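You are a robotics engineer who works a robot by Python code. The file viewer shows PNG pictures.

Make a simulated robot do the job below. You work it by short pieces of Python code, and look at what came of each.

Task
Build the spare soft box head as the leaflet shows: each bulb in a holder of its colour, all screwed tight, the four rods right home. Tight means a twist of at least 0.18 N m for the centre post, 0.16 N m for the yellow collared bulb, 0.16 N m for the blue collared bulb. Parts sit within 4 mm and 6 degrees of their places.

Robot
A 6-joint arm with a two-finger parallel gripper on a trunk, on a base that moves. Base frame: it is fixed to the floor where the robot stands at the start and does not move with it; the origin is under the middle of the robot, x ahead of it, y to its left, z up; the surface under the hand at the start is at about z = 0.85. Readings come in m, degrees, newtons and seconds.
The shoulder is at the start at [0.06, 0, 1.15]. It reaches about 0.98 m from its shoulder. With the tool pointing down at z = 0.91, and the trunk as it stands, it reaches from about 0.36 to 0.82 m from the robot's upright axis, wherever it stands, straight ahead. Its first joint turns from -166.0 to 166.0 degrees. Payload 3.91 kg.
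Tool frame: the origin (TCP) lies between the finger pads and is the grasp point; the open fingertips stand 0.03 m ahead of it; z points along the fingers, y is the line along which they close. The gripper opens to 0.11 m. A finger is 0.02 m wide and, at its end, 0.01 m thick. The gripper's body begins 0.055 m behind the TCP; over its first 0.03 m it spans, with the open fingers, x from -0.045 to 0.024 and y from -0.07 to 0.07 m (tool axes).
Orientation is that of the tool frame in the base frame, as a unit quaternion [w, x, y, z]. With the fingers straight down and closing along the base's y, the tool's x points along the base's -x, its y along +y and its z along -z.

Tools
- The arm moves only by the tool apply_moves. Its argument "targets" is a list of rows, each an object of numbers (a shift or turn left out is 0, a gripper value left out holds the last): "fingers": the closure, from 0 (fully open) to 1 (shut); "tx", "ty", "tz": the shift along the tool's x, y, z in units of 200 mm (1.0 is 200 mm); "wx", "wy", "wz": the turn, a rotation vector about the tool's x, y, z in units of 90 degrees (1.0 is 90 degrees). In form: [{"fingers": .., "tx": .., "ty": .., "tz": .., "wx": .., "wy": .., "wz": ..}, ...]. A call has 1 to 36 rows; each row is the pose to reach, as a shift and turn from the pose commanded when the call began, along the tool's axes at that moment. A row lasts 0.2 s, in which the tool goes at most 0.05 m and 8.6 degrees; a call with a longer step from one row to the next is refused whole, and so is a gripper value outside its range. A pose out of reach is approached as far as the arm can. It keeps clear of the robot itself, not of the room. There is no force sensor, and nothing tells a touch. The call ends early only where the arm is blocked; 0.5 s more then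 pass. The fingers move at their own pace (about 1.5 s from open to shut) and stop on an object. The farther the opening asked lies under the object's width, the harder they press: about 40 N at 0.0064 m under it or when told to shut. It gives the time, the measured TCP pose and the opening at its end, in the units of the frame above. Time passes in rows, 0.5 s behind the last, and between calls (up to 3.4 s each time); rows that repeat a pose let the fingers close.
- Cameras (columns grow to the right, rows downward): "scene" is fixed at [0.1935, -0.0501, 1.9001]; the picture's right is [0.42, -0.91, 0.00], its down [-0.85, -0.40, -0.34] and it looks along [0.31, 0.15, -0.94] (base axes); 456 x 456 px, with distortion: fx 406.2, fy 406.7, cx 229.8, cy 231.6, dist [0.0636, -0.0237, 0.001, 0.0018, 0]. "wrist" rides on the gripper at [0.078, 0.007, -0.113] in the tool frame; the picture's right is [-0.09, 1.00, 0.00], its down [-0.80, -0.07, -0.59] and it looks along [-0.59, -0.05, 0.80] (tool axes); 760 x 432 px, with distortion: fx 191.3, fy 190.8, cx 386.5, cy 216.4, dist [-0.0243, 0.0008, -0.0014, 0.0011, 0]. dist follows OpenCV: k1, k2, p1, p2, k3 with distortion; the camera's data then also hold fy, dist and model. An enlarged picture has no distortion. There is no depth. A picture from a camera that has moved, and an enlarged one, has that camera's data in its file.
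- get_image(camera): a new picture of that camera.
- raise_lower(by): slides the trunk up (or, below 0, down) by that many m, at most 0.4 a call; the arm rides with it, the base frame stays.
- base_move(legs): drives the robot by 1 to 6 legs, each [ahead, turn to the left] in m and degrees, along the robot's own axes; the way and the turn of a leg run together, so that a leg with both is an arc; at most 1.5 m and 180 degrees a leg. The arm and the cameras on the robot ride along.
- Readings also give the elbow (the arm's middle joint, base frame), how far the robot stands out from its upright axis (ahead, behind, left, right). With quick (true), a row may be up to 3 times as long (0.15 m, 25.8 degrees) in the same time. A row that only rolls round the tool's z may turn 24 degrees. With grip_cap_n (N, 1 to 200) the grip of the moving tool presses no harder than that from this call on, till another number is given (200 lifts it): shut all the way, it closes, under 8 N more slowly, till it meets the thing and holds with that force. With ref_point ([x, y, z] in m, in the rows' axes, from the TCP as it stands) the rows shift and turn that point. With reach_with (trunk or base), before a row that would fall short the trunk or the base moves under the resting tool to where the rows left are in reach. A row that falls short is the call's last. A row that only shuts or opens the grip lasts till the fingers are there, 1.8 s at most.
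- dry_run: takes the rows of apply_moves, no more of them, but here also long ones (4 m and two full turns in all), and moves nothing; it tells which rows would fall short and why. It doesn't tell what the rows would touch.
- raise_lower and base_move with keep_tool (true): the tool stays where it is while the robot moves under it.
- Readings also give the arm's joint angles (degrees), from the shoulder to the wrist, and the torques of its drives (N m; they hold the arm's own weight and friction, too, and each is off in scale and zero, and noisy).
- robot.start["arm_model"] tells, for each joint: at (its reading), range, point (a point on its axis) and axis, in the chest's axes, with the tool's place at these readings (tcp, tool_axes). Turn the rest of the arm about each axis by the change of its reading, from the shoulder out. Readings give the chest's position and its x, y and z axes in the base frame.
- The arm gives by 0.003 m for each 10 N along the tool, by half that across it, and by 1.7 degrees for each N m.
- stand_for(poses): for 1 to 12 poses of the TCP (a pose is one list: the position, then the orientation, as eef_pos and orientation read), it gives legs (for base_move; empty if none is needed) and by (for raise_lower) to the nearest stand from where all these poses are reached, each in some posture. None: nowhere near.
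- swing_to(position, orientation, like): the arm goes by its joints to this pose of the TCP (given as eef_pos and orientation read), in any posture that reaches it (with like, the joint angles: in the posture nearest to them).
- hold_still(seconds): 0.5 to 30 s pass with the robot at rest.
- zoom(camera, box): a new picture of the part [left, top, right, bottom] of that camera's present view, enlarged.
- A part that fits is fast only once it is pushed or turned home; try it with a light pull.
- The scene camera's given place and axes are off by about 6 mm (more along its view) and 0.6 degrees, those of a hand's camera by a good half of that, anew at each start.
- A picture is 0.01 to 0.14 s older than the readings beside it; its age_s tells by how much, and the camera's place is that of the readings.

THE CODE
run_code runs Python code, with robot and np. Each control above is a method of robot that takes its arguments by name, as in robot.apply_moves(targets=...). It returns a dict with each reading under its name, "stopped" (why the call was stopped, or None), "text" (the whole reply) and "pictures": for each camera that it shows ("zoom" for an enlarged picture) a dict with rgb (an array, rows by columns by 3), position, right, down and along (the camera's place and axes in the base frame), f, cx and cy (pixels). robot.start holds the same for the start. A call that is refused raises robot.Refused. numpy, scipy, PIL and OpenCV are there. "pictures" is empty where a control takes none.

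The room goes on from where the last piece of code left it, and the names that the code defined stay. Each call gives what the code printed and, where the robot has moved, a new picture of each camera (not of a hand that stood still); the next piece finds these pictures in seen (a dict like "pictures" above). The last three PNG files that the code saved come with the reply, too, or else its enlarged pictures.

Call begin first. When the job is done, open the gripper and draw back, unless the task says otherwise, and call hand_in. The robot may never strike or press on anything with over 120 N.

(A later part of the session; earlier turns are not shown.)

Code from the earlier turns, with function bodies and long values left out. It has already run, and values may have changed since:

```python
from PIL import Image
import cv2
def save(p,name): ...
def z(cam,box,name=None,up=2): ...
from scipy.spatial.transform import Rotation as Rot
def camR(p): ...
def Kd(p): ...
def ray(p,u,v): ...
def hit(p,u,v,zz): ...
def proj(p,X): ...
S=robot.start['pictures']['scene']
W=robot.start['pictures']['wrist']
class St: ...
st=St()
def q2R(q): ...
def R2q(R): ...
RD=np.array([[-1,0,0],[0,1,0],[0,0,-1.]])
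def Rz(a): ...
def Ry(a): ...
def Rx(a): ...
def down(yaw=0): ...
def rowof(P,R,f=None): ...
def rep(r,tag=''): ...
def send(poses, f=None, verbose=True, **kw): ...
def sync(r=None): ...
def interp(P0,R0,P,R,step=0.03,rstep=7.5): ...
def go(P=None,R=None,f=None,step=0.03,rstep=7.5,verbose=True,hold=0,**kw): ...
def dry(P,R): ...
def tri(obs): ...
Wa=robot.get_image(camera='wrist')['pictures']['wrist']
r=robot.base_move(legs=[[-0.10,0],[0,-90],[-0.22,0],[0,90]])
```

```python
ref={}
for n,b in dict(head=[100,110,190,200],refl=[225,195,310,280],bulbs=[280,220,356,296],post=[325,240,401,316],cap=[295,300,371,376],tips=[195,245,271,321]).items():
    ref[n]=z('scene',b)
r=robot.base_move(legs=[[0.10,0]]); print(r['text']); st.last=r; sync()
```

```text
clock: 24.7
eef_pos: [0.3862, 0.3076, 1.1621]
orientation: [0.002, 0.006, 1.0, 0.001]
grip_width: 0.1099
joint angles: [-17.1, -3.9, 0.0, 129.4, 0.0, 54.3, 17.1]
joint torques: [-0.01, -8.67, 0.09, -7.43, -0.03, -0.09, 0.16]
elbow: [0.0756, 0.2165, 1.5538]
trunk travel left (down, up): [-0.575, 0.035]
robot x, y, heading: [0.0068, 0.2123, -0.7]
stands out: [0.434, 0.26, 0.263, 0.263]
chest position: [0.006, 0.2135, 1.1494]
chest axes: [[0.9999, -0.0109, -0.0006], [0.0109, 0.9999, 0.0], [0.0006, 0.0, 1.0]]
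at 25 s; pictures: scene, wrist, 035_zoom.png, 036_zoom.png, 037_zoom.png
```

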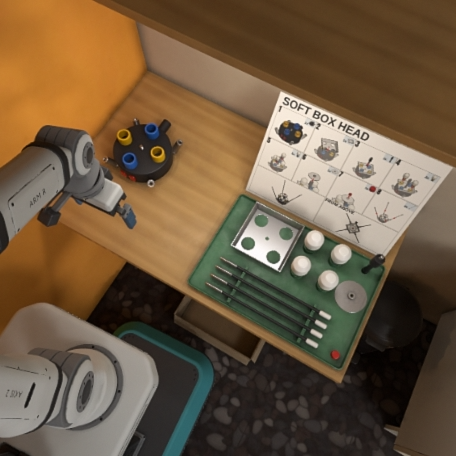

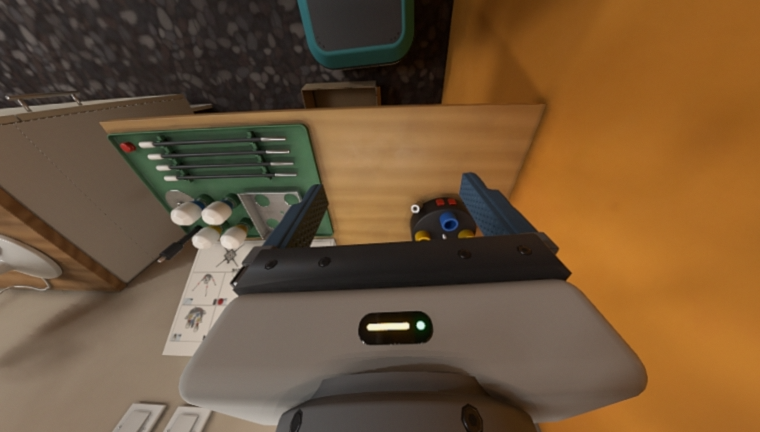

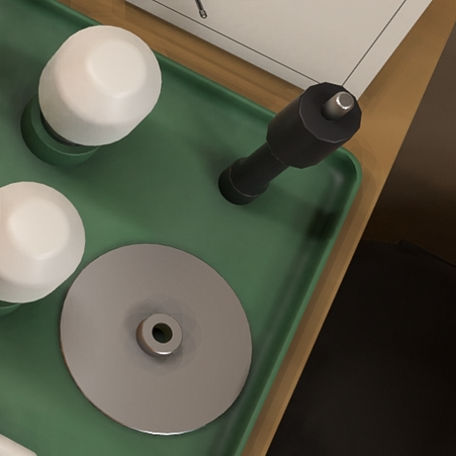

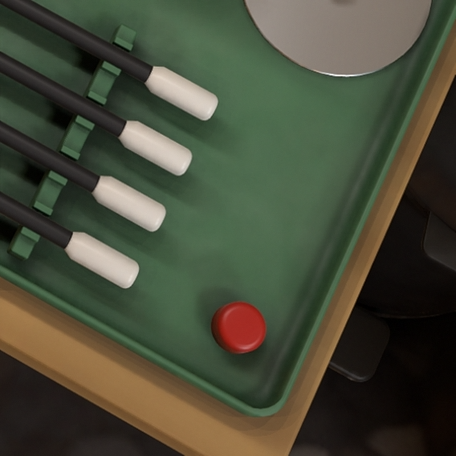

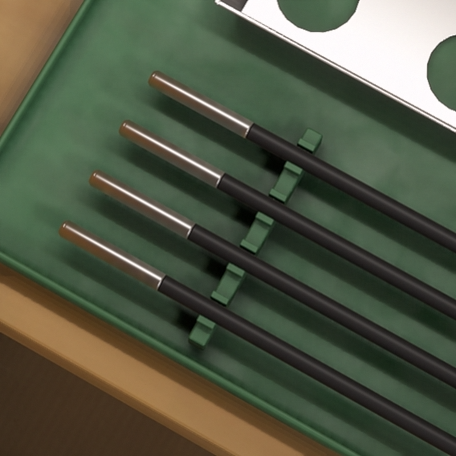

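```python
CAMP=np.array([0.078,0.007,-0.113])
W0=robot.start['pictures']['wrist']
CAMR=camR(W0)@RD   # rows: right,down,along in tool axes
print(CAMR)
def wcam(P=None,R=None):
    P=st.P if P is None else P; R=st.R if R is None else R
    M=CAMR@R.T
    return dict(position=P+R@CAMP,right=M[0],down=M[1],along=M[2],f=191.3,fy=190.8,cx=386.5,cy=216.4,dist=W0['dist'])
def shot(X,w=190,name=None,up=1):
    u,v=proj(wcam(),X)[0]; h=w*432/760
    l=min(max(u-w/2,0),760-w); t=min(max(v-h/2,0),432-h)
    p=dict(z('wrist',[float(l),float(t),float(l+w),float(t+h)],name,up))
    p['cP']=st.P.copy(); p['cR']=st.R.copy(); p['read']={k:v for k,v in st.last.items() if k!='pictures'}
    return p
def sshot(X,w=76,name=None,up=2):
    u,v=proj(S,X)[0]
    return z('scene',[float(u-w/2),float(v-w/2),float(u+w/2),float(v+w/2)],name,up)
H0=np.array([0.645,0.436,0.915])
st.log=[]
cal=[]
go([0.50,0.38,1.08],down(0))
for P,yaw in [([0.66,0.436,1.05],0),([0.65,0.44,1.02],0),([0.64,0.44,1.04],45),([0.645,0.44,1.04],90),([0.63,0.44,1.04],135),([0.63,0.436,1.04],175),([0.645,0.425,1.04],-45),([0.645,0.415,1.04],-90),([0.635,0.425,1.04],-135)]:
    if abs(yaw-(-45))<1: go(R=down(90),rstep=20,verbose=False);go(R=down(0),rstep=20,verbose=False)
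    go(P,down(yaw),rstep=8,hold=2)
    cal.append(shot(H0,220))
go(R=down(0),rstep=20)
def montage(ps,name,cols=3,s=0.6):
    ims=[cv2.resize(np.array(p['rgb'] if isinstance(p,dict) else p).astype(np.uint8),None,fx=s,fy=s,interpolation=cv2.INTER_AREA) for p in ps]
    h=max(i.shape[0] for i in ims);w=max(i.shape[1] for i in ims);rows=(len(ims)+cols-1)//cols
    M=np.zeros((rows*h,cols*w,3),np.uint8)
    for k,i in enumerate(ims): M[k//cols*h:k//cols*h+i.shape[0],k%cols*w:k%cols*w+i.shape[1]]=i
    Image.fromarray(M).save(name)
montage(cal,'a.png')
for p in cal:
    Rr=q2R(p['read']['orientation'])
    print(p['cR'].T@(p['position']-p['cP'])*1000, Rr.T@(p['position']-np.array(p['read']['eef_pos']))*1000, Rot.from_matrix(CAMR.T@camR(p)@p['cR']).as_rotvec(degrees=True),Rot.from_matrix(CAMR.T@camR(p)@Rr).as_rotvec(degrees=True))
```

```text
[[-0.0878  0.9961  0.0001]
 [-0.8013 -0.0706 -0.5941]
 [-0.5918 -0.0521  0.8044]]
 t=26.4 P [0.5    0.3792 1.0775] dP mm [ 0.  -0.8 -2.5] dR [-0.11  0.11 -0.11] w 0.1099 
   q [-21.6, 20.2, 0.0, 113.8, -0.1, 46.2, 21.2] tau [0.64, -16.26, 0.26, -6.64, 0.13, -0.15, 0.1] 
 t=28.2 P [0.6606 0.4363 1.0508] dP mm [0.6 0.3 0.8] dR [-0.11  0.11 -0.23] w 0.1099 
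   q [-21.2, 43.0, 0.0, 78.5, 0.0, 58.7, 20.8] tau [-0.16, -24.87, 0.37, -7.6, -0.03, -0.14, 0.18] 
 t=29.3 P [0.6489 0.441  1.0188] dP mm [-1.1  1.  -1.2] dR [-0.11  0.11 -0.23] w 0.1099 
   q [-21.9, 44.1, 0.0, 81.7, 0.0, 54.2, 21.5] tau [0.03, -24.02, 0.31, -7.8, 0.09, -0.14, 0.18] 
 t=31.1 P [0.6395 0.4398 1.0388] dP mm [-0.5 -0.2 -1.2] dR [ 0.    0.   -0.08] w 0.1099 
   q [-22.2, 41.4, 0.0, 83.5, 0.0, 55.1, -23.4] tau [0.05, -23.97, 0.26, -7.42, 0.02, -0.18, 0.15] 
 t=32.8 P [0.6459 0.4415 1.0388] dP mm [ 0.9  1.5 -1.2] dR [0.   0.   0.16] w 0.1099 
   q [-22.1, 42.1, 0.0, 82.3, 0.0, 55.7, -68.6] tau [0.06, -24.97, 0.28, -7.34, -0.01, -0.15, 0.19] 
 t=34.5 P [0.6277 0.4408 1.0387] dP mm [-2.3  0.8 -1.3] dR [-0.11  0.04  0.18] w 0.1099 
   q [-22.7, 40.0, 0.0, 86.2, -0.1, 53.9, -113.1] tau [0.27, -23.61, 0.12, -7.49, 0.0, -0.12, 0.18] 
 t=36.0 P [0.6292 0.4359 1.0396] dP mm [-0.8 -0.1 -0.4] dR [-0.23  0.01  0.07] w 0.1099 
   q [-22.3, 40.0, 0.0, 86.2, -0.2, 53.9, -153.3] tau [0.21, -23.99, 0.25, -7.31, 0.02, -0.1, 0.18] 
 t=40.7 P [0.6439 0.426  1.0378] dP mm [-1.1  1.  -2.2] dR [-0.17  0.19 -0.03] w 0.1099 
   q [-20.7, 41.4, 0.0, 83.6, 0.0, 55.2, 65.1] tau [0.26, -24.44, 0.15, -7.33, -0.02, -0.17, 0.14] 
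 t=42.4 P [0.6446 0.4148 1.0384] dP mm [-0.4 -0.2 -1.6] dR [-0.    0.16 -0.  ] w 0.1099 
   q [-19.8, 40.9, 0.0, 84.4, 0.3, 55.0, 109.0] tau [-0.4, -24.35, 0.28, -7.58, -0.04, -0.06, 0.09] 
 t=44.1 P [0.6347 0.4277 1.0399] dP mm [-0.3  2.7 -0.1] dR [-0.18  0.42 -0.18] w 0.1099 
   q [-21.2, 40.1, 0.0, 85.7, 0.1, 54.5, 155.7] tau [0.4, -23.25, 0.36, -7.84, 0.01, 0.01, 0.09] 
 t=46.0 P [0.6342 0.4267 1.0397] dP mm [-0.8  1.7 -0.3] dR [-0.11  0.   -0.  ] w 0.1099 
   q [-21.2, 40.0, 0.0, 86.1, -0.1, 53.8, 20.6] tau [0.21, -23.51, 0.28, -7.66, 0.03, -0.01, 0.15] 
[  77.9    8.5 -112.8] [  78.7556    7.6616 -111.8586] [-0.0659 -0.1274 -0.2042] [ 0.0487 -0.0129  0.025 ]
[  77.5    8.5 -112.3] [  76.6558    6.967  -113.3614] [-0.026  -0.0985 -0.1602] [0.0886 0.016  0.069 ]
[  77.0746    7.4953 -112.5   ] [  76.5895    7.1794 -113.7   ] [ 0.085  -0.0002  0.0302] [ 0.085  -0.0003  0.1078]
[  75.7    7.5 -110.4] [  77.1759    8.6184 -111.6   ] [0.0578 0.0366 0.0984] [ 0.0577  0.0366 -0.0637]
[  76.2261    6.5054 -111.    ] [  78.4859    5.9037 -112.2294] [ 0.0984 -0.0532  0.1619] [-0.0075 -0.0094 -0.0217]
[  77.7616    5.343  -110.7   ] [  78.5625    5.7145 -111.0645] [0.1504 0.0899 0.1123] [-0.0786  0.0997  0.0419]
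[  79.5495    7.566  -110.7   ] [  78.104     7.0948 -112.9081] [-0.1232 -0.0233  0.0504] [ 0.1323 -0.005   0.0786]
[  79.2    6.7 -112.3] [  79.4       6.7778 -113.9196] [-0.2707 -0.1805 -0.0592] [-0.1086 -0.1806 -0.0589]
[  79.7616    4.2426 -111.9   ] [  77.2536    5.7711 -112.5929] [-0.2391  0.2326 -0.155 ] [-0.0638 -0.191   0.0292]
at 46 s; pictures: scene, wrist, a.png
```

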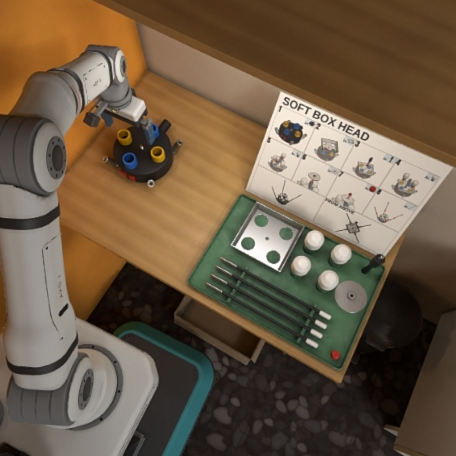

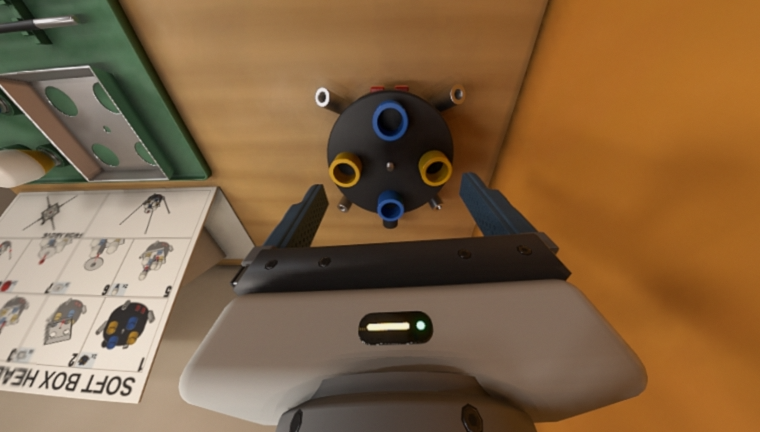

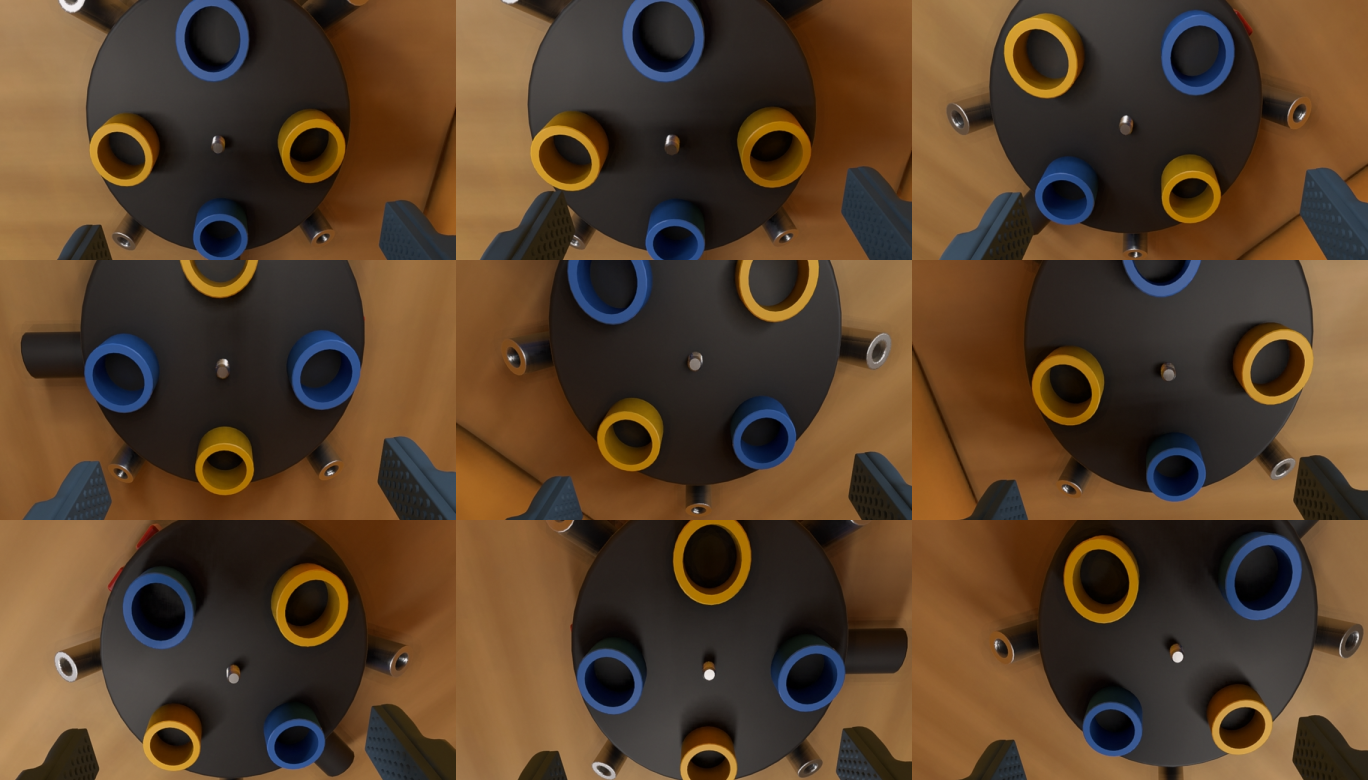

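```python
from scipy.optimize import least_squares
from scipy.ndimage import map_coordinates, gaussian_filter, gaussian_filter1d
def circ(c,r,ax=(0,0,1),n=72,a=None):
    ax=np.array(ax,float);ax/=np.linalg.norm(ax)
    e1=np.array([1.,0,0]) if abs(ax[0])<0.9 else np.array([0,1.,0]); e1=e1-ax*(e1@ax);e1/=np.linalg.norm(e1);e2=np.cross(ax,e1)
    a=np.linspace(0,2*np.pi,n,endpoint=False) if a is None else np.array(a)
    return np.array(c)+r*(np.outer(np.cos(a),e1)+np.outer(np.sin(a),e2))
def pproj(p,X):
    if 'dist' in p and np.any(p['dist']): return proj(p,X)
    Y=(np.atleast_2d(X)-p['position'])@camR(p).T
    return np.c_[p['f']*Y[:,0]/Y[:,2]+p['cx'],p.get('fy',p['f'])*Y[:,1]/Y[:,2]+p['cy']]
def draw(p,curves,name=None,up=1,crop=None,col=(0,255,0)):
    im=np.array(p['rgb']).astype(np.uint8).copy()
    if up!=1: im=cv2.resize(im,None,fx=up,fy=up,interpolation=cv2.INTER_CUBIC)
    for C in curves:
        uv=(pproj(p,C)+0.5)*up-0.5
        for u,v in uv:
            if abs(u)<1e4 and abs(v)<1e4: cv2.circle(im,(int(round(u)),int(round(v))),1 if up>1 or len(uv)<3 else 0,col,-1)
    if crop is not None: im=im[int(crop[1]*up):int(crop[3]*up),int(crop[0]*up):int(crop[2]*up)]
    if name: Image.fromarray(im).save(name)
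    return im
print({k:v for k,v in cal[0].items() if k in('f','cx','cy','fy','dist')},cal[0]['rgb'].shape)
# rough centres picked from the montage
def m2(k,u,v): return (cal[k],(u-(k%3)*456)/0.6,(v-(k//3)*260)/0.6)
print(tri([m2(0,124,152),m2(1,565,158),m2(2,1041,58),m2(4,779,272),m2(7,712,560),m2(5,1276,367)]))
print(tri([m2(0,313,150),m2(1,776,154),m2(2,1191,196),m2(3,224,469),m2(4,629,439),m2(6,312,606),m2(8,1241,727)]))
print(tri([m2(0,212,38),m2(2,1199,54),m2(3,326,374),m2(4,764,439),m2(6,158,611),m2(7,610,681),m2(8,1112,729)]))
print(tri([m2(0,220,239),m2(2,1063,198),m2(3,119,379),m2(6,295,741),m2(7,812,678),m2(8,1263,576)]))
print(tri([m2(0,218,147),m2(2,1125,129),m2(3,222,372),m2(4,694,364),m2(5,1169,374),m2(6,233,677),m2(7,709,674),m2(8,1177,656)]))
```

```text
{'f': 648.2, 'cx': 384.9, 'cy': 484.4} (434, 760, 3)
(array([0.6467, 0.3935, 0.9592]), array([13.1, 14.3, 22.8, 29. , 91.2, 24.2]))
(array([0.6444, 0.4569, 0.9977]), array([20.1, 22.9, 13.6, 10.8, 20. , 30.2, 56. ]))
(array([0.5945, 0.4293, 0.9245]), array([3.9, 5. , 5.8, 5.2, 4.6, 4.8, 4.9]))
(array([0.7107, 0.4225, 0.9254]), array([2.3, 2.8, 6.3, 2.9, 4.6, 5.4]))
(array([0.6524, 0.4249, 0.9144]), array([4.7, 4.6, 5.7, 4.4, 5.8, 4.6, 4.5, 4.3]))
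at 46 s; pictures: none, as the robot has not moved
```

```python
st.mount=np.zeros(6)  # dpos (tool), drot (deg, tool)
def cam(p,m=None,P=None,R=None):
    m=st.mount if m is None else m
    P=p['cP'] if P is None else P; R=p['cR'] if R is None else R
    M=CAMR@Rot.from_rotvec(m[3:],degrees=True).as_matrix().T@R.T
    q=dict(p); q.update(position=P+R@(CAMP+m[:3]),right=M[0],down=M[1],along=M[2]); return q
pts={0:[(0,220,239),(2,1063,198),(3,119,379),(6,295,741),(7,812,678),(8,1263,576)],
     2:[(0,212,38),(2,1199,54),(3,326,374),(4,764,439),(6,158,611),(7,610,681),(8,1112,729)],
     3:[(0,124,152),(1,565,158),(2,1041,58),(6,171,745),(7,712,758),(8,1241,727)],
     1:[(0,313,150),(1,776,154),(2,1191,196),(3,224,469),(4,629,439),(6,312,606),(7,712,560)],
     4:[(0,218,147),(2,1125,129),(3,222,372),(4,694,364),(5,1169,374),(6,233,677),(7,709,674),(8,1177,656)]}
def hold(h,k): 
    a=np.radians(h[3]+90*k); return np.array([h[0]+h[4]*np.cos(a),h[1]+h[4]*np.sin(a),h[2]])
def res(x):
    o=[]
    for k,L in pts.items():
        X=hold(x,k) if k<4 else np.array([x[0],x[1],x[5]])
        for t in L:
            p,u,v=m2(*t); o+=list(pproj(cam(p,x[6:]),X)[0]-[u,v])
    return np.r_[o,x[6:9]/0.004*2,x[9:]/0.4*2]
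s=least_squares(res,np.r_[0.6524,0.425,0.925,-3.3,0.058,0.914,np.zeros(6)],x_scale=np.r_[[.001]*3,1,.001,.001,[.001]*3,[.3]*3],loss='soft_l1',f_scale=3)
print(s.x,np.round(s.fun,0))
hd=s.x[:6].copy(); st.mount=s.x[6:].copy()
montage([draw(cam(p),[circ(hold(hd,k),r) for k in range(4) for r in (0.0145,0.019)]) for p in cal[:4]],'a.png',2,1)
```

```text
[ 0.6529  0.4232  0.9339 -3.9939  0.0561  0.9245 -0.0015 -0.0046 -0.      0.2305 -0.2028  0.0216] [ 1. -2.  2.  0. -0. -2.  1.  3. -1. -1. -3.  0.  1. -1. -4.  2. -2. -0.  4.  0.  1. -1. -1. -0. -3. -1. -5.  4.  3. -1. -1.  1.  1. -1. -5. 16. -1.
 -1.  1.  1.  2.  0. -1.  0.  0. -2.  4.  4. -1.  2.  0. -3. -1.  1. -1.  0. -0. -2.  6.  0.  2. -1.  1.  1.  1. -0. -2. -0. -1. -2. -0.  1. -1.  0.]
at 46 s; pictures: a.png
```

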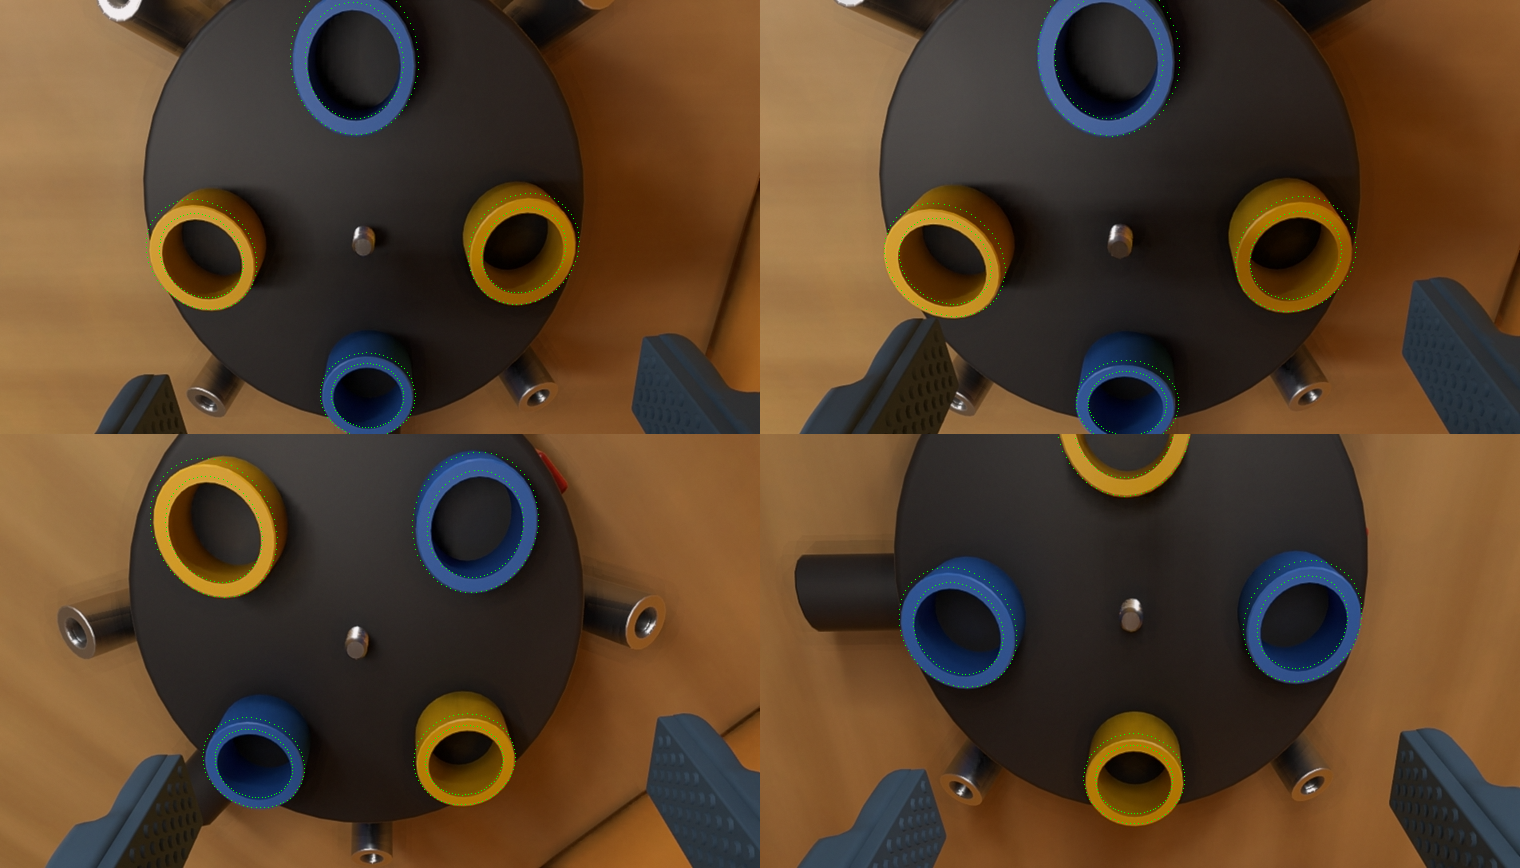

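```python
HC=np.array([0.6529,0.4232,0.92])
for R,d in [(Ry(-30)@RD,0.14),(Rx(30)@RD,0.14),(Rx(30)@down(90),0.14),(Ry(18)@RD,0.14),(Rx(-14)@RD,0.14),(Ry(-25)@down(-80),0.14),(RD,0.17)]:
    P=HC-R[:,2]*d+R[:,0]*(-0.01)
    go(P,R,rstep=8,hold=2)
    cal.append(shot(HC-[0,0,0.01],260))
montage(cal[9:],'a.png')
```

```text
t=47.8 P [0.5896 0.4247 1.0431] dP mm [-2.   1.5 -3.1] dR [0.11 0.09 0.03] w 0.1099 
   q [-27.3, 26.7, 0.0, 115.3, -51.0, 16.6, 73.3] tau [-0.23, -18.59, 0.28, -6.91, -0.14, -0.19, 0.15] 
 t=49.9 P [0.664  0.3531 1.0406] dP mm [ 1.1 -0.1 -0.6] dR [-0.09  0.22  0.06] w 0.1099 
   q [-4.2, 40.9, 0.0, 89.1, 37.7, 54.7, -19.9] tau [-0.24, -24.31, 0.49, -6.75, 0.44, 0.06, 0.21] 
 t=52.7 P [0.652  0.3629 1.0445] dP mm [-0.9  1.  -1.7] dR [-0.16 -0.04  0.16] w 0.1099 
   q [-5.3, 39.4, 0.0, 91.1, 37.9, 53.7, -109.7] tau [0.04, -23.6, 0.11, -7.2, 0.44, 0.12, 0.19] 
 t=55.9 P [0.7054 0.424  1.0492] dP mm [-0.3  0.8 -0.9] dR [-0.02 -0.05 -0.11] w 0.1099 
   q [-17.4, 61.0, 0.0, 45.0, 5.0, 91.2, 16.2] tau [0.2, -28.64, 0.27, -7.63, 0.21, 0.15, 0.11] 
 t=57.1 P [0.6639 0.4582 1.0532] dP mm [ 1.   1.1 -2.6] dR [-0.36  0.26  0.2 ] w 0.1099 
   q [-26.8, 47.9, 0.0, 69.5, -13.5, 69.7, 31.5] tau [0.69, -25.31, 0.52, -8.18, -0.12, 0.19, 0.09] 
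 t=59.8 P [0.5947 0.4145 1.0467] dP mm [-0.6  1.1 -0.9] dR [0.26 0.03 0.19] w 0.1099 
   q [-25.1, 27.0, 0.0, 112.3, -30.0, 20.2, 130.9] tau [-0.27, -18.63, 0.31, -6.95, -0.01, -0.36, 0.1] 
 t=62.6 P [0.6634 0.4243 1.0884] dP mm [ 0.5  1.1 -1.6] dR [0.11 0.23 0.  ] w 0.1099 
   q [-20.1, 40.4, 0.0, 77.0, 0.0, 62.9, 19.4] tau [0.06, -24.6, 0.22, -8.36, -0.05, -0.06, 0.1]
at 63 s; pictures: scene, wrist, a.png
```

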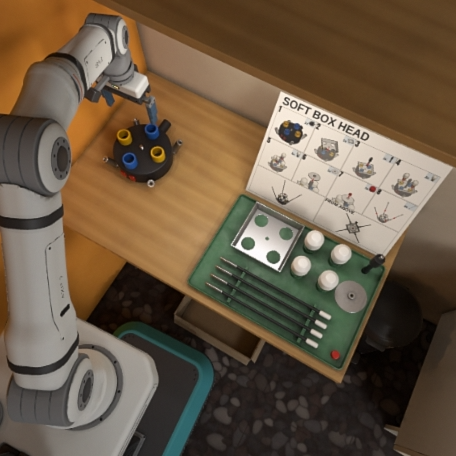

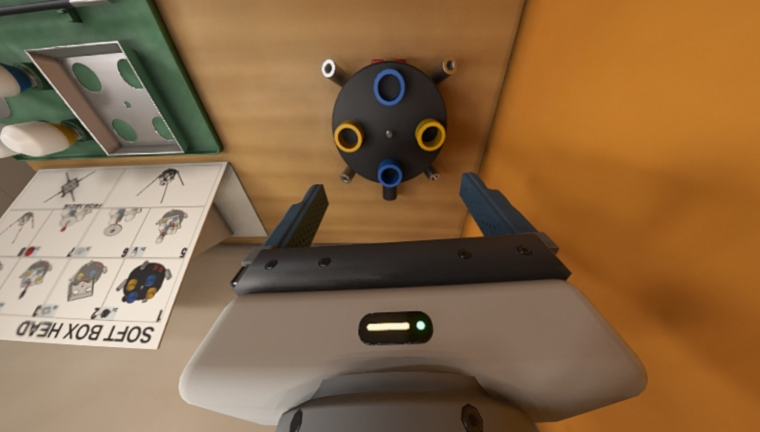

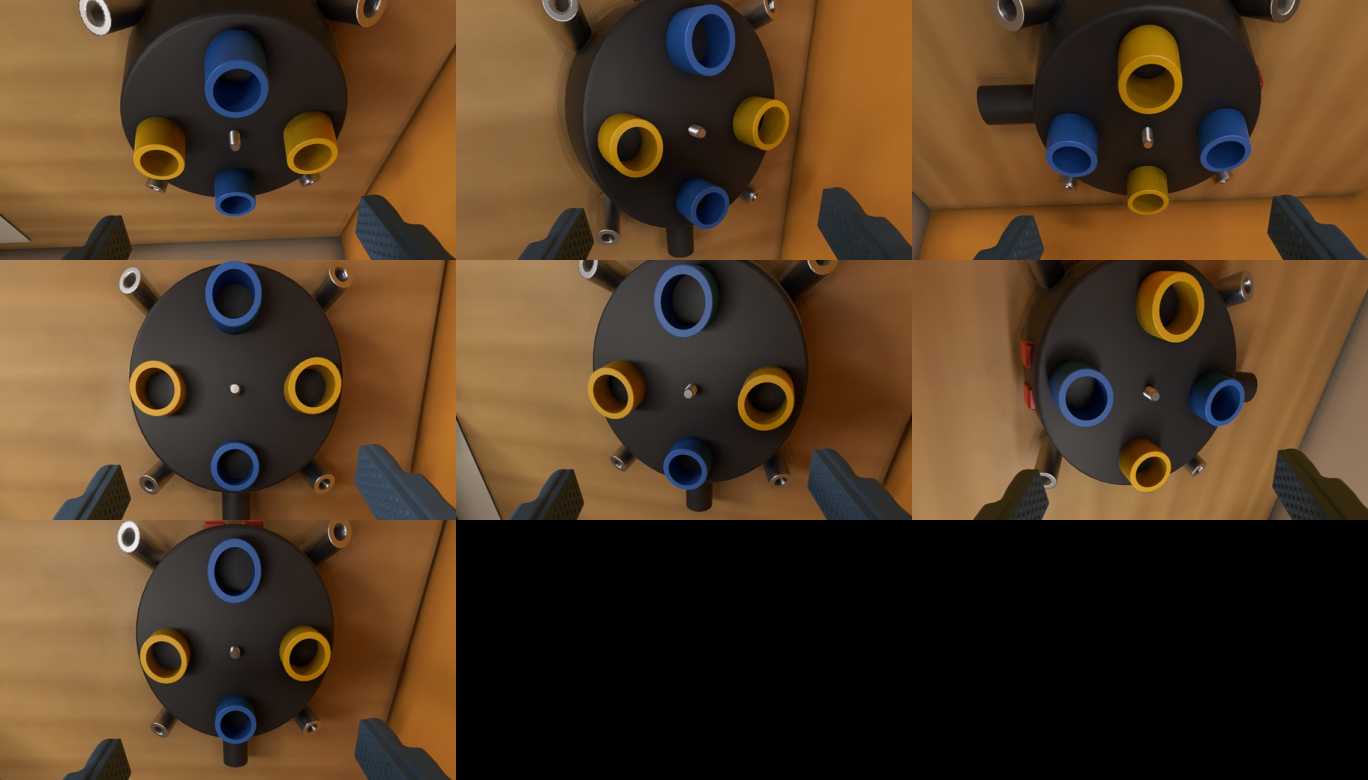

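```python
def gray(p,ch='max'):
    a=np.array(p['rgb']).astype(float)
    return gaussian_filter(a.max(2) if ch=='max' else a.mean(2),0.7)
def edges(p,Xa,Xb,pol=1,srch=6,g=None,thr=2.5):
    # Xa: points on curve, Xb: points slightly outward. returns uv, normal, ok
    g=gray(p) if g is None else g
    a=pproj(p,Xa);b=pproj(p,Xb)
    t=np.roll(a,-1,0)-np.roll(a,1,0); n=np.c_[t[:,1],-t[:,0]]; n/=np.linalg.norm(n,axis=1)[:,None]+1e-12
    n*=np.sign(((b-a)*n).sum(1))[:,None]
    s=np.arange(-srch,srch+.01,0.25)
    U=a[:,None,:]+s[None,:,None]*n[:,None,:]
    v=map_coordinates(g,[U[...,1],U[...,0]],order=1,mode='nearest')
    d=gaussian_filter1d(v,2,axis=1,order=1)*4
    d=d*pol if pol else np.abs(d)
    k=d.argmax(1); m=d.max(1)
    uv=a+s[k][:,None]*n
    ok=(m>thr)&(k>0)&(k<len(s)-1)&(uv[:,0]>2)&(uv[:,1]>2)&(uv[:,0]<g.shape[1]-3)&(uv[:,1]<g.shape[0]-3)
    return uv,n,ok
rin=0.0142
x=np.r_[hd[:5],rin,st.mount,np.zeros(6*len(cal))]
G=[gray(p) for p in cal]
def pcam(x,i,base=None):
    p=cal[i]; d=x[12+6*i:18+6*i]
    return cam(p,x[6:12],p['cP']+d[:3],Rot.from_rotvec(d[3:],degrees=True).as_matrix()@p['cR'])
def rims(x,dr=0): return [circ(hold(x,k),x[5]+dr,n=48) for k in range(4)]
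for it,sr in enumerate([10,7,4,2.5]):
    E=[]
    for i in range(len(cal)):
        q=pcam(x,i); e=[edges(q,a,b,1,sr,G[i]) for a,b in zip(rims(x),rims(x,0.001))]
        E.append([np.concatenate([t[j] for t in e]) for j in range(3)])
    def res(x):
        X=np.concatenate(rims(x)); o=[]
        for i,(uv,n,ok) in enumerate(E):
            r=((pproj(pcam(x,i),X)-uv)*n).sum(1)[ok]; o.append(np.sign(r)*np.sqrt(np.log1p((r/0.7)**2))*0.5)
        d=x[12:].reshape(-1,6)
        return np.concatenate(o+[x[6:9]/0.004,x[9:12]/0.4,(d[:,:3]/0.0005).ravel(),(d[:,3:]/0.1).ravel()])
    s=least_squares(res,x,x_scale=np.r_[[.001]*3,1,.001,.001,([.001]*3+[.3]*3)*(len(cal)+1)],max_nfev=12); x=s.x
    print(x[:12],np.sqrt(np.mean(s.fun**2)))
d=x[12:].reshape(-1,6)
for i,p in enumerate(cal):
    print(i,np.round(d[i,:3]*1000,2),np.round(d[i,3:],2),' read',np.round((p['read']['eef_pos']-p['cP'])*1000,1),np.round(Rot.from_matrix(q2R(p['read']['orientation'])@p['cR'].T).as_rotvec(degrees=True),2))
xcal=x.copy(); st.mount=x[6:12].copy(); hd=x[:6].copy()
```

```text
[ 0.6529  0.4233  0.9376 -4.0191  0.0552  0.0136 -0.0018 -0.0047  0.0006  0.1296 -0.1191 -0.0275] 0.2888297733325065
[ 0.6529  0.4232  0.9379 -4.0118  0.0553  0.0136 -0.0015 -0.0047  0.0001  0.1312 -0.1717 -0.0403] 0.21274697536347148
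[ 0.6529  0.4232  0.9379 -4.0066  0.0553  0.0136 -0.0015 -0.0047  0.0001  0.1343 -0.1707 -0.0459] 0.2041991348715574
[ 0.6529  0.4232  0.9379 -4.0078  0.0553  0.0136 -0.0015 -0.0047  0.0001  0.1335 -0.1701 -0.0449] 0.20438721645967642
0 [-0.07 -0.42  0.96] [-0.04 -0.   -0.12]  read [0.6 0.3 0.8] [-0.11  0.11 -0.23]
1 [ 0.49  0.08 -0.08] [-0.   -0.03 -0.11]  read [-1.1  1.  -1.2] [-0.11  0.11 -0.23]
2 [ 0.91 -0.44 -0.29] [-0.02 -0.06 -0.05]  read [-0.5 -0.2 -1.2] [ 0.    0.   -0.08]
3 [ 0.53  0.05 -0.85] [ 0.   -0.03  0.05]  read [ 0.9  1.5 -1.2] [0.   0.   0.16]
4 [-1.04 -0.3  -0.5 ] [-0.02  0.08  0.13]  read [-2.3  0.8 -1.3] [-0.11  0.04  0.18]
5 [ 0.21 -0.68 -0.15] [-0.06  0.01  0.05]  read [-0.8 -0.1 -0.4] [-0.23  0.01  0.07]
6 [ 0.11 -0.44 -0.36] [-0.04  0.02  0.  ]  read [-1.1  1.  -2.2] [-0.17  0.19 -0.03]
7 [ 0.   -0.12  0.42] [-0.    0.05  0.03]  read [-0.4 -0.2 -1.6] [-0.    0.16 -0.  ]
8 [-0.47  0.93  0.66] [ 0.02  0.09 -0.11]  read [-0.3  2.7 -0.1] [-0.18  0.42 -0.18]
9 [-1.2   0.91 -0.9 ] [0.07 0.05 0.03]  read [-2.   1.5 -3.1] [0.11 0.09 0.03]
10 [-0.03 -0.24  0.7 ] [ 0.03  0.04 -0.05]  read [ 1.1 -0.1 -0.6] [-0.09  0.22  0.06]
11 [-0.3   0.61 -0.08] [-0.05 -0.02  0.15]  read [-0.9  1.  -1.7] [-0.16 -0.04  0.16]
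12 [-0.13  0.32  0.56] [ 0.01  0.04 -0.07]  read [-0.3  0.8 -0.9] [-0.02 -0.05 -0.11]
13 [ 0.99 -1.09 -0.62] [-0.09 -0.02  0.18]  read [ 1.   1.1 -2.6] [-0.36  0.26  0.2 ]
14 [0.17 0.79 0.66] [ 0.07 -0.04  0.01]  read [-0.6  1.1 -0.9] [0.26 0.03 0.19]
15 [-0.18  0.05 -0.13] [ 0.01  0.02 -0.02]  read [ 0.5  1.1 -1.6] [0.11 0.23 0.  ]
at 63 s; pictures: none, as the robot has not moved
```

```python
CC=[pcam(xcal,i) for i in range(len(cal))]
def m3(k,u,v): return (CC[9+k],(u-(k%3)*456)/0.6,(v-(k//3)*260)/0.6)
so={}
so['nr']=tri([m3(0,95,16),m3(1,560,6),m3(2,1283,6),m3(3,129,280),m3(6,128,536)])
so['nl']=tri([m3(0,371,9),m3(3,342,275),m3(6,341,532),m3(5,1246,288)][:3])
so['fr']=tri([m3(0,156,186),m3(1,608,237),m3(2,1010,11),m3(3,149,484),m3(4,619,463),m3(6,159,729)])
so['fl']=tri([m3(0,307,182),m3(3,324,483),m3(4,780,481),m3(6,312,727),m3(5,1246,288)])
for k,v in so.items():
    d=v[0]-[hd[0],hd[1],0]; print(k,v,np.hypot(*d[:2]),np.degrees(np.arctan2(d[1],d[0])))
print('stud',tri([m3(0,235,147),m3(1,701,133),m3(2,1148,145),m3(3,234,389),m3(4,688,394),m3(5,1154,396),m3(6,235,653)]))
C0=np.array([hd[0],hd[1],0])
def up(zz): return np.array([0,0,zz])
cur=[circ(C0+up(0.910),0.081,n=120),circ(C0+up(0.85),0.081,n=120)]+[circ(hold(hd,k)*[1,1,0]+up(0.910),0.018) for k in range(4)]+[circ(hold(hd,k),0.018) for k in range(4)]
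montage([draw(CC[i],cur) for i in (9,10,11,14)],'a.png',2,1)
```

```text
nr (array([0.572 , 0.3523, 0.9019]), array([0.7, 1.8, 1.4, 0.3, 1.1])) 0.10752365806540273 -138.77966492831777
nl (array([0.5827, 0.5052, 0.902 ]), array([0.5, 0.4, 0.6])) 0.10797894659278057 130.5675507973478
fr (array([0.7232, 0.3421, 0.8993]), array([1.4, 0.6, 0.9, 0.6, 0.7, 0.7])) 0.10732702917371266 -49.063837460665
fl (array([0.7344, 0.4932, 0.8998]), array([2.8, 1.2, 1.3, 1.4, 0.7])) 0.1074570047923206 40.691462205691245
stud (array([0.6527, 0.4232, 0.9251]), array([0.2, 0.4, 0.6, 0.6, 0.5, 0.7, 0.9]))
at 63 s; pictures: a.png
```

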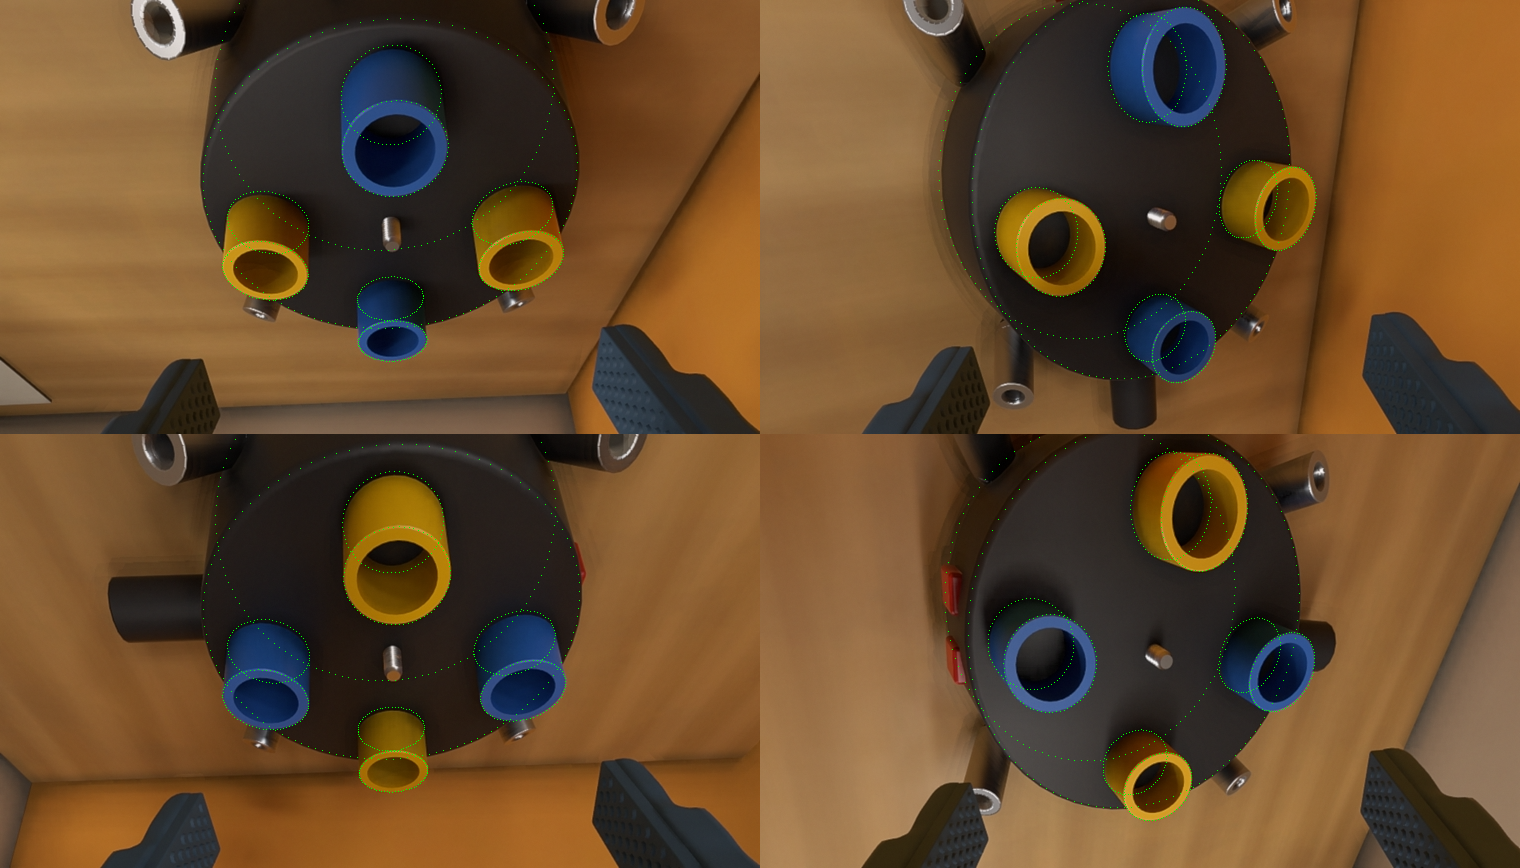

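```python
RC=np.array([0.570,0.0,0.865])
go([0.56,0.2,1.08],RD)
rv=[]
for P,R in [([0.57,0.01,1.03],RD),([0.56,0.03,1.03],down(-60)),([0.56,0.07,1.02],Rx(-20)@down(-90)),([0.50,0.02,1.0],Ry(-30)@RD),([0.56,0.0,1.05],down(70))]:
    go(P,R,rstep=8,hold=2)
    rv.append(shot(RC,280))
montage([p for p in rv[:4]],'a.png',2,1); save(rv[4],'b.png')
```

```text
t=64.9 P [0.5607 0.1994 1.08  ] dP mm [ 0.7 -0.6  0. ] dR [0.11 0.23 0.  ] w 0.1099 
   q [1.0, 23.4, 0.0, 108.2, 0.0, 48.5, -1.7] tau [0.08, -17.86, 0.46, -7.11, -0.1, 0.02, 0.19] 
 t=66.9 P [0.5741 0.0092 1.0278] dP mm [ 4.1 -0.8 -2.2] dR [0.11 0.23 0.11] w 0.1099 
   q [21.2, 33.9, 0.0, 99.7, -0.1, 46.6, -21.8] tau [-0.07, -21.3, 0.47, -6.63, -0.07, -0.14, 0.17] 
 t=68.9 P [0.5606 0.0305 1.0305] dP mm [0.6 0.5 0.5] dR [ 0.02  0.26 -0.26] w 0.1099 
   q [19.7, 31.4, 0.0, 103.9, 0.0, 45.0, 39.9] tau [0.06, -20.03, 0.43, -6.5, 0.04, -0.09, 0.13] 
 t=70.4 P [0.5608 0.0699 1.0195] dP mm [ 0.8 -0.1 -0.5] dR [0.05 0.28 0.2 ] w 0.1099 
   q [7.8, 30.6, 0.0, 110.0, -31.1, 40.9, 105.4] tau [0.36, -19.53, 0.28, -6.34, -0.1, 0.0, 0.12] 
 t=72.6 P [0.518  0.0342 1.0073] dP mm [18.  14.2  7.3] dR [  2.12   2.76 -25.77] w 0.1099 
   q [20.7, 23.2, 0.0, 129.8, -78.4, 0.8, 83.1] tau [0.04, -16.85, 0.04, -5.11, -0.02, -0.24, 0.18] 
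 t=73.1 P [0.5181 0.0343 1.0072] dP mm [-41.9  34.3 -42.8] dR [ 12.93 -27.31 -93.73] w 0.1099 
   q [20.8, 23.2, 0.0, 129.8, -78.6, 0.6, 82.8] tau [0.59, -15.6, 0.38, -5.15, 0.0, -0.22, 0.13]
at 73 s; pictures: scene, wrist, a.png, b.png
```

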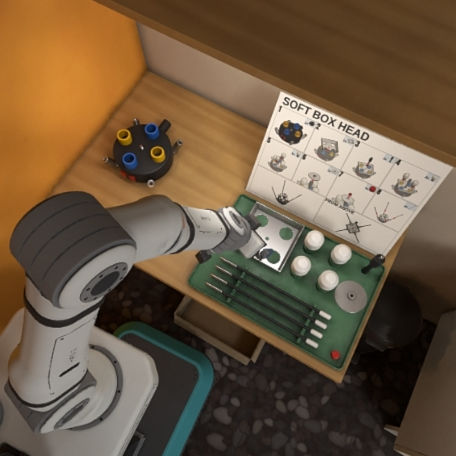

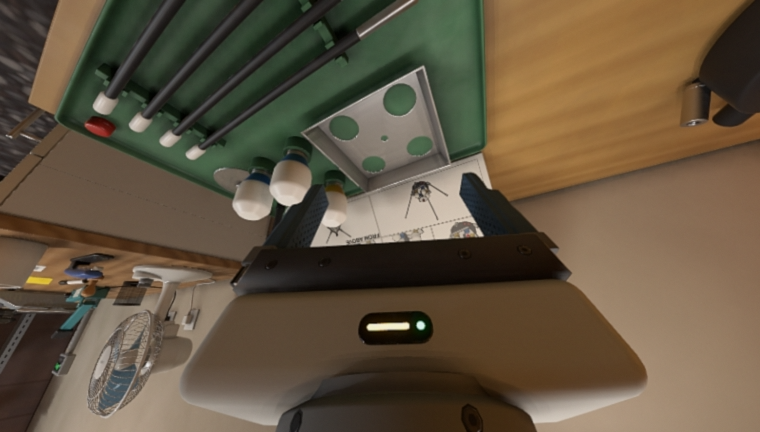

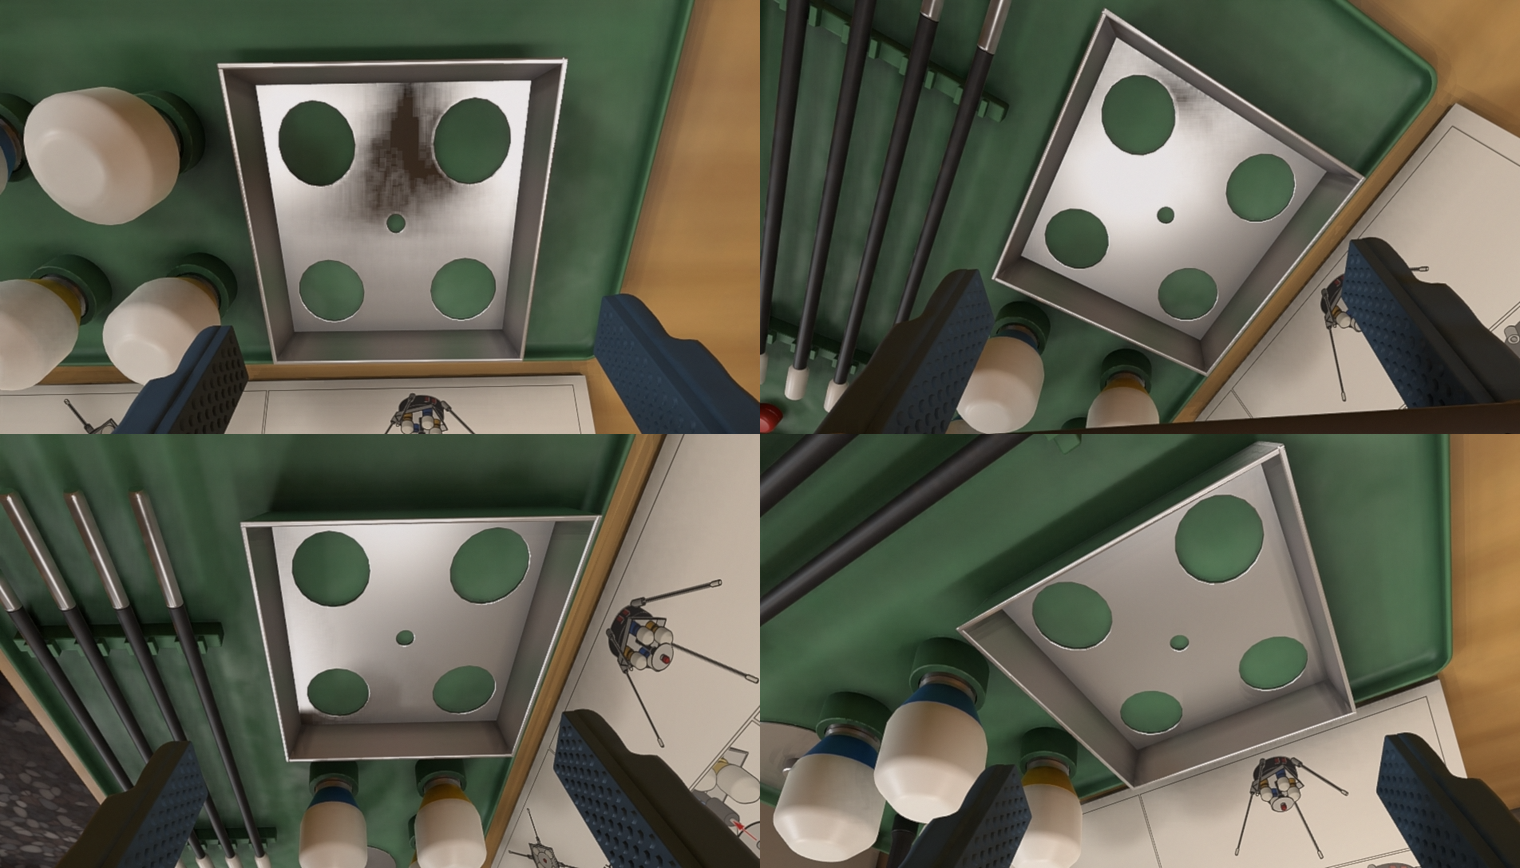

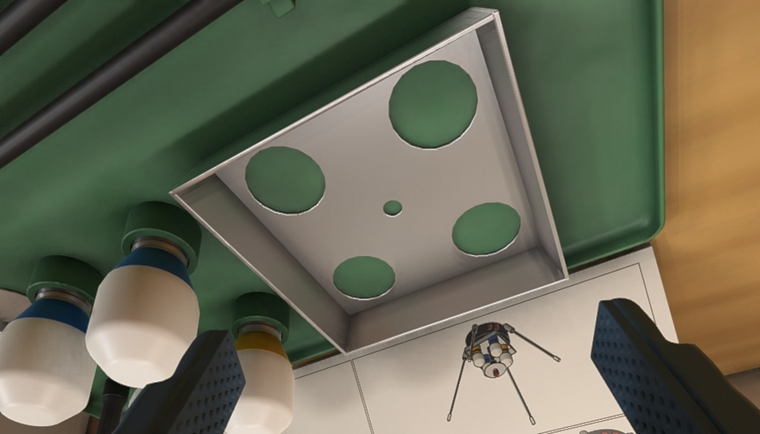

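```python
print(st.log[-2][2]['text']); print(st.log[-1][2]['text']); print(st.log[-1][2].keys())
good=[l for l in st.log[:-2]]
d=np.array([l[2]['eef_pos']-l[0] for l in good]); print(d.mean(0),d.std(0))
e=np.array([Rot.from_matrix(q2R(l[2]['orientation'])@l[1].T).as_rotvec(degrees=True) for l in good]); print(e.mean(0),e.std(0))
```

```text
clock: 72.6
eef_pos: [0.518, 0.0342, 1.0073]
orientation: [0.229, 0.22, 0.947, -0.04]
grip_width: 0.1099
joint angles: [20.7, 23.2, 0.0, 129.8, -78.4, 0.8, 83.1]
joint torques: [0.04, -16.85, 0.04, -5.11, -0.02, -0.24, 0.18]
elbow: [0.2437, 0.1408, 1.5005]
out of reach, approached as far as the arm can: row 9 (row 9: the arm can't take that pose from this posture; short by 0.003 m and 3.0 degrees)
joints allow a turn about the tool's z of: [150.0, -340.0]
trunk travel left (down, up): [-0.575, 0.035]
robot x, y, heading: [0.0067, 0.2123, -0.7]
stands out: [0.562, 0.26, 0.263, 0.263]
chest position: [0.0052, 0.2145, 1.1498]
chest axes: [[0.9999, -0.0109, -0.0001], [0.0109, 0.9999, 0.0], [0.0001, 0.0, 1.0]]
clock: 73.1
eef_pos: [0.5181, 0.0343, 1.0072]
orientation: [0.229, 0.216, 0.948, -0.039]
grip_width: 0.1099
joint angles: [20.8, 23.2, 0.0, 129.8, -78.6, 0.6, 82.8]
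joint torques: [0.59, -15.6, 0.38, -5.15, 0.0, -0.22, 0.13]
elbow: [0.2437, 0.1408, 1.5005]
out of reach, approached as far as the arm can: row 1 (row 1: the arm can't take that pose from this posture; short by 0.008 m and 7.0 degrees)
joints allow a turn about the tool's z of: [170.0, -340.0]
trunk travel left (down, up): [-0.575, 0.035]
robot x, y, heading: [0.0067, 0.2123, -0.7]
stands out: [0.561, 0.26, 0.263, 0.263]
chest position: [0.0052, 0.2146, 1.1498]
chest axes: [[0.9999, -0.0109, -0.0001], [0.0109, 0.9999, -0.0001], [0.0001, 0.0001, 1.0]]
dict_keys(['stopped', 'text', 'clock', 'eef_pos', 'orientation', 'grip_width', 'joint angles', 'joint torques', 'elbow', 'out of reach, approached as far as the arm can', "joints allow a turn about the tool's z of", 'trunk travel left (down, up)', 'robot x, y, heading', 'stands out', 'chest position', 'chest axes'])
[-0.0001  0.0006 -0.001 ] [0.0012 0.0009 0.001 ]
[-0.0344  0.1231 -0.0013] [0.1388 0.1277 0.1424]
at 73 s; pictures: none, as the robot has not moved
```

```python
OOR='out of reach, approached as far as the arm can'
def send(poses,f=None,verbose=True,check=True,**kw):
    rows=[rowof(p[0],p[1],p[2] if len(p)>2 else f) for p in poses]
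    if check:
        d=robot.dry_run(targets=rows)
        if 'every row is in reach' not in d['text']:
            print(d['text']); raise RuntimeError('dry run')
    r=robot.apply_moves(targets=rows,**kw)
    st.P=np.array(poses[-1][0],float); st.R=np.array(poses[-1][1]); st.last=r
    bad=r['stopped'] or (OOR in r)
    if verbose or bad: rep(r)
    if bad:
        print(r['text']); sync(r); st.log=[]; raise RuntimeError('stopped')
    st.log.append((st.P.copy(),st.R.copy(),{k:v for k,v in r.items() if k!='pictures'}))
    return r
OFFP=np.array([-0.0001,0.0006,-0.001]); OFFR=np.array([-0.034,0.123,0]); OFFC=np.array([0.63,0.4,1.05])
def offs(log):
    e=np.array([Rot.from_matrix(q2R(l[2]['orientation'])@l[1].T).as_rotvec(degrees=True) for l in log]).mean(0)
    d=np.array([l[2]['eef_pos']-l[0] for l in log]).mean(0); c=np.mean([l[0] for l in log],0)
    return d,e,c
def resync(n=10,amp=0.004):
    P0=st.P.copy();R0=st.R.copy(); st.log=[]
    for k in range(n):
        a=2*np.pi*k*0.37
        go(P0+amp*np.array([np.cos(a),np.sin(a),0.5+0.5*(-1)**k]),R0,verbose=False,hold=1)
    d,e,c=offs(st.log); print('offset',d,e)
    E=Rot.from_rotvec(e,degrees=True).as_matrix()
    st.P=c+d+E@(st.P-c); st.R=E@st.R; st.log=[]
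    go(P0,R0,hold=1)
sync()
go([0.55,0.05,1.06],down(-30))
resync(14)
# head model to the true base frame
hd[:3]+=OFFP+np.cross(np.radians(OFFR),hd[:3]-OFFC); print(hd)
```

```text
would fall short: row 1, 2, 3, 4 (row 1: the arm can't take that pose from this posture; short by 0.016 m and 7.0 degrees; another posture of the arm reaches the last pose; with reach_with the robot looks for a place from which the rows are in reach)
Traceback (most recent call last):
  File "code21", line 31, in <module>
    go([0.55,0.05,1.06],down(-30))
    ~~^^^^^^^^^^^^^^^^^^^^^^^^^^^^
  File "code7", line 44, in go
    r=send(L[i:i+36],f,verbose and i+36>=len(L),**kw)
  File "code21", line 7, in send
    print(d['text']); raise RuntimeError('dry run')
                      ^^^^^^^^^^^^^^^^^^^^^^^^^^^^^
RuntimeError: dry run
at 73 s; pictures: scene, wrist
```

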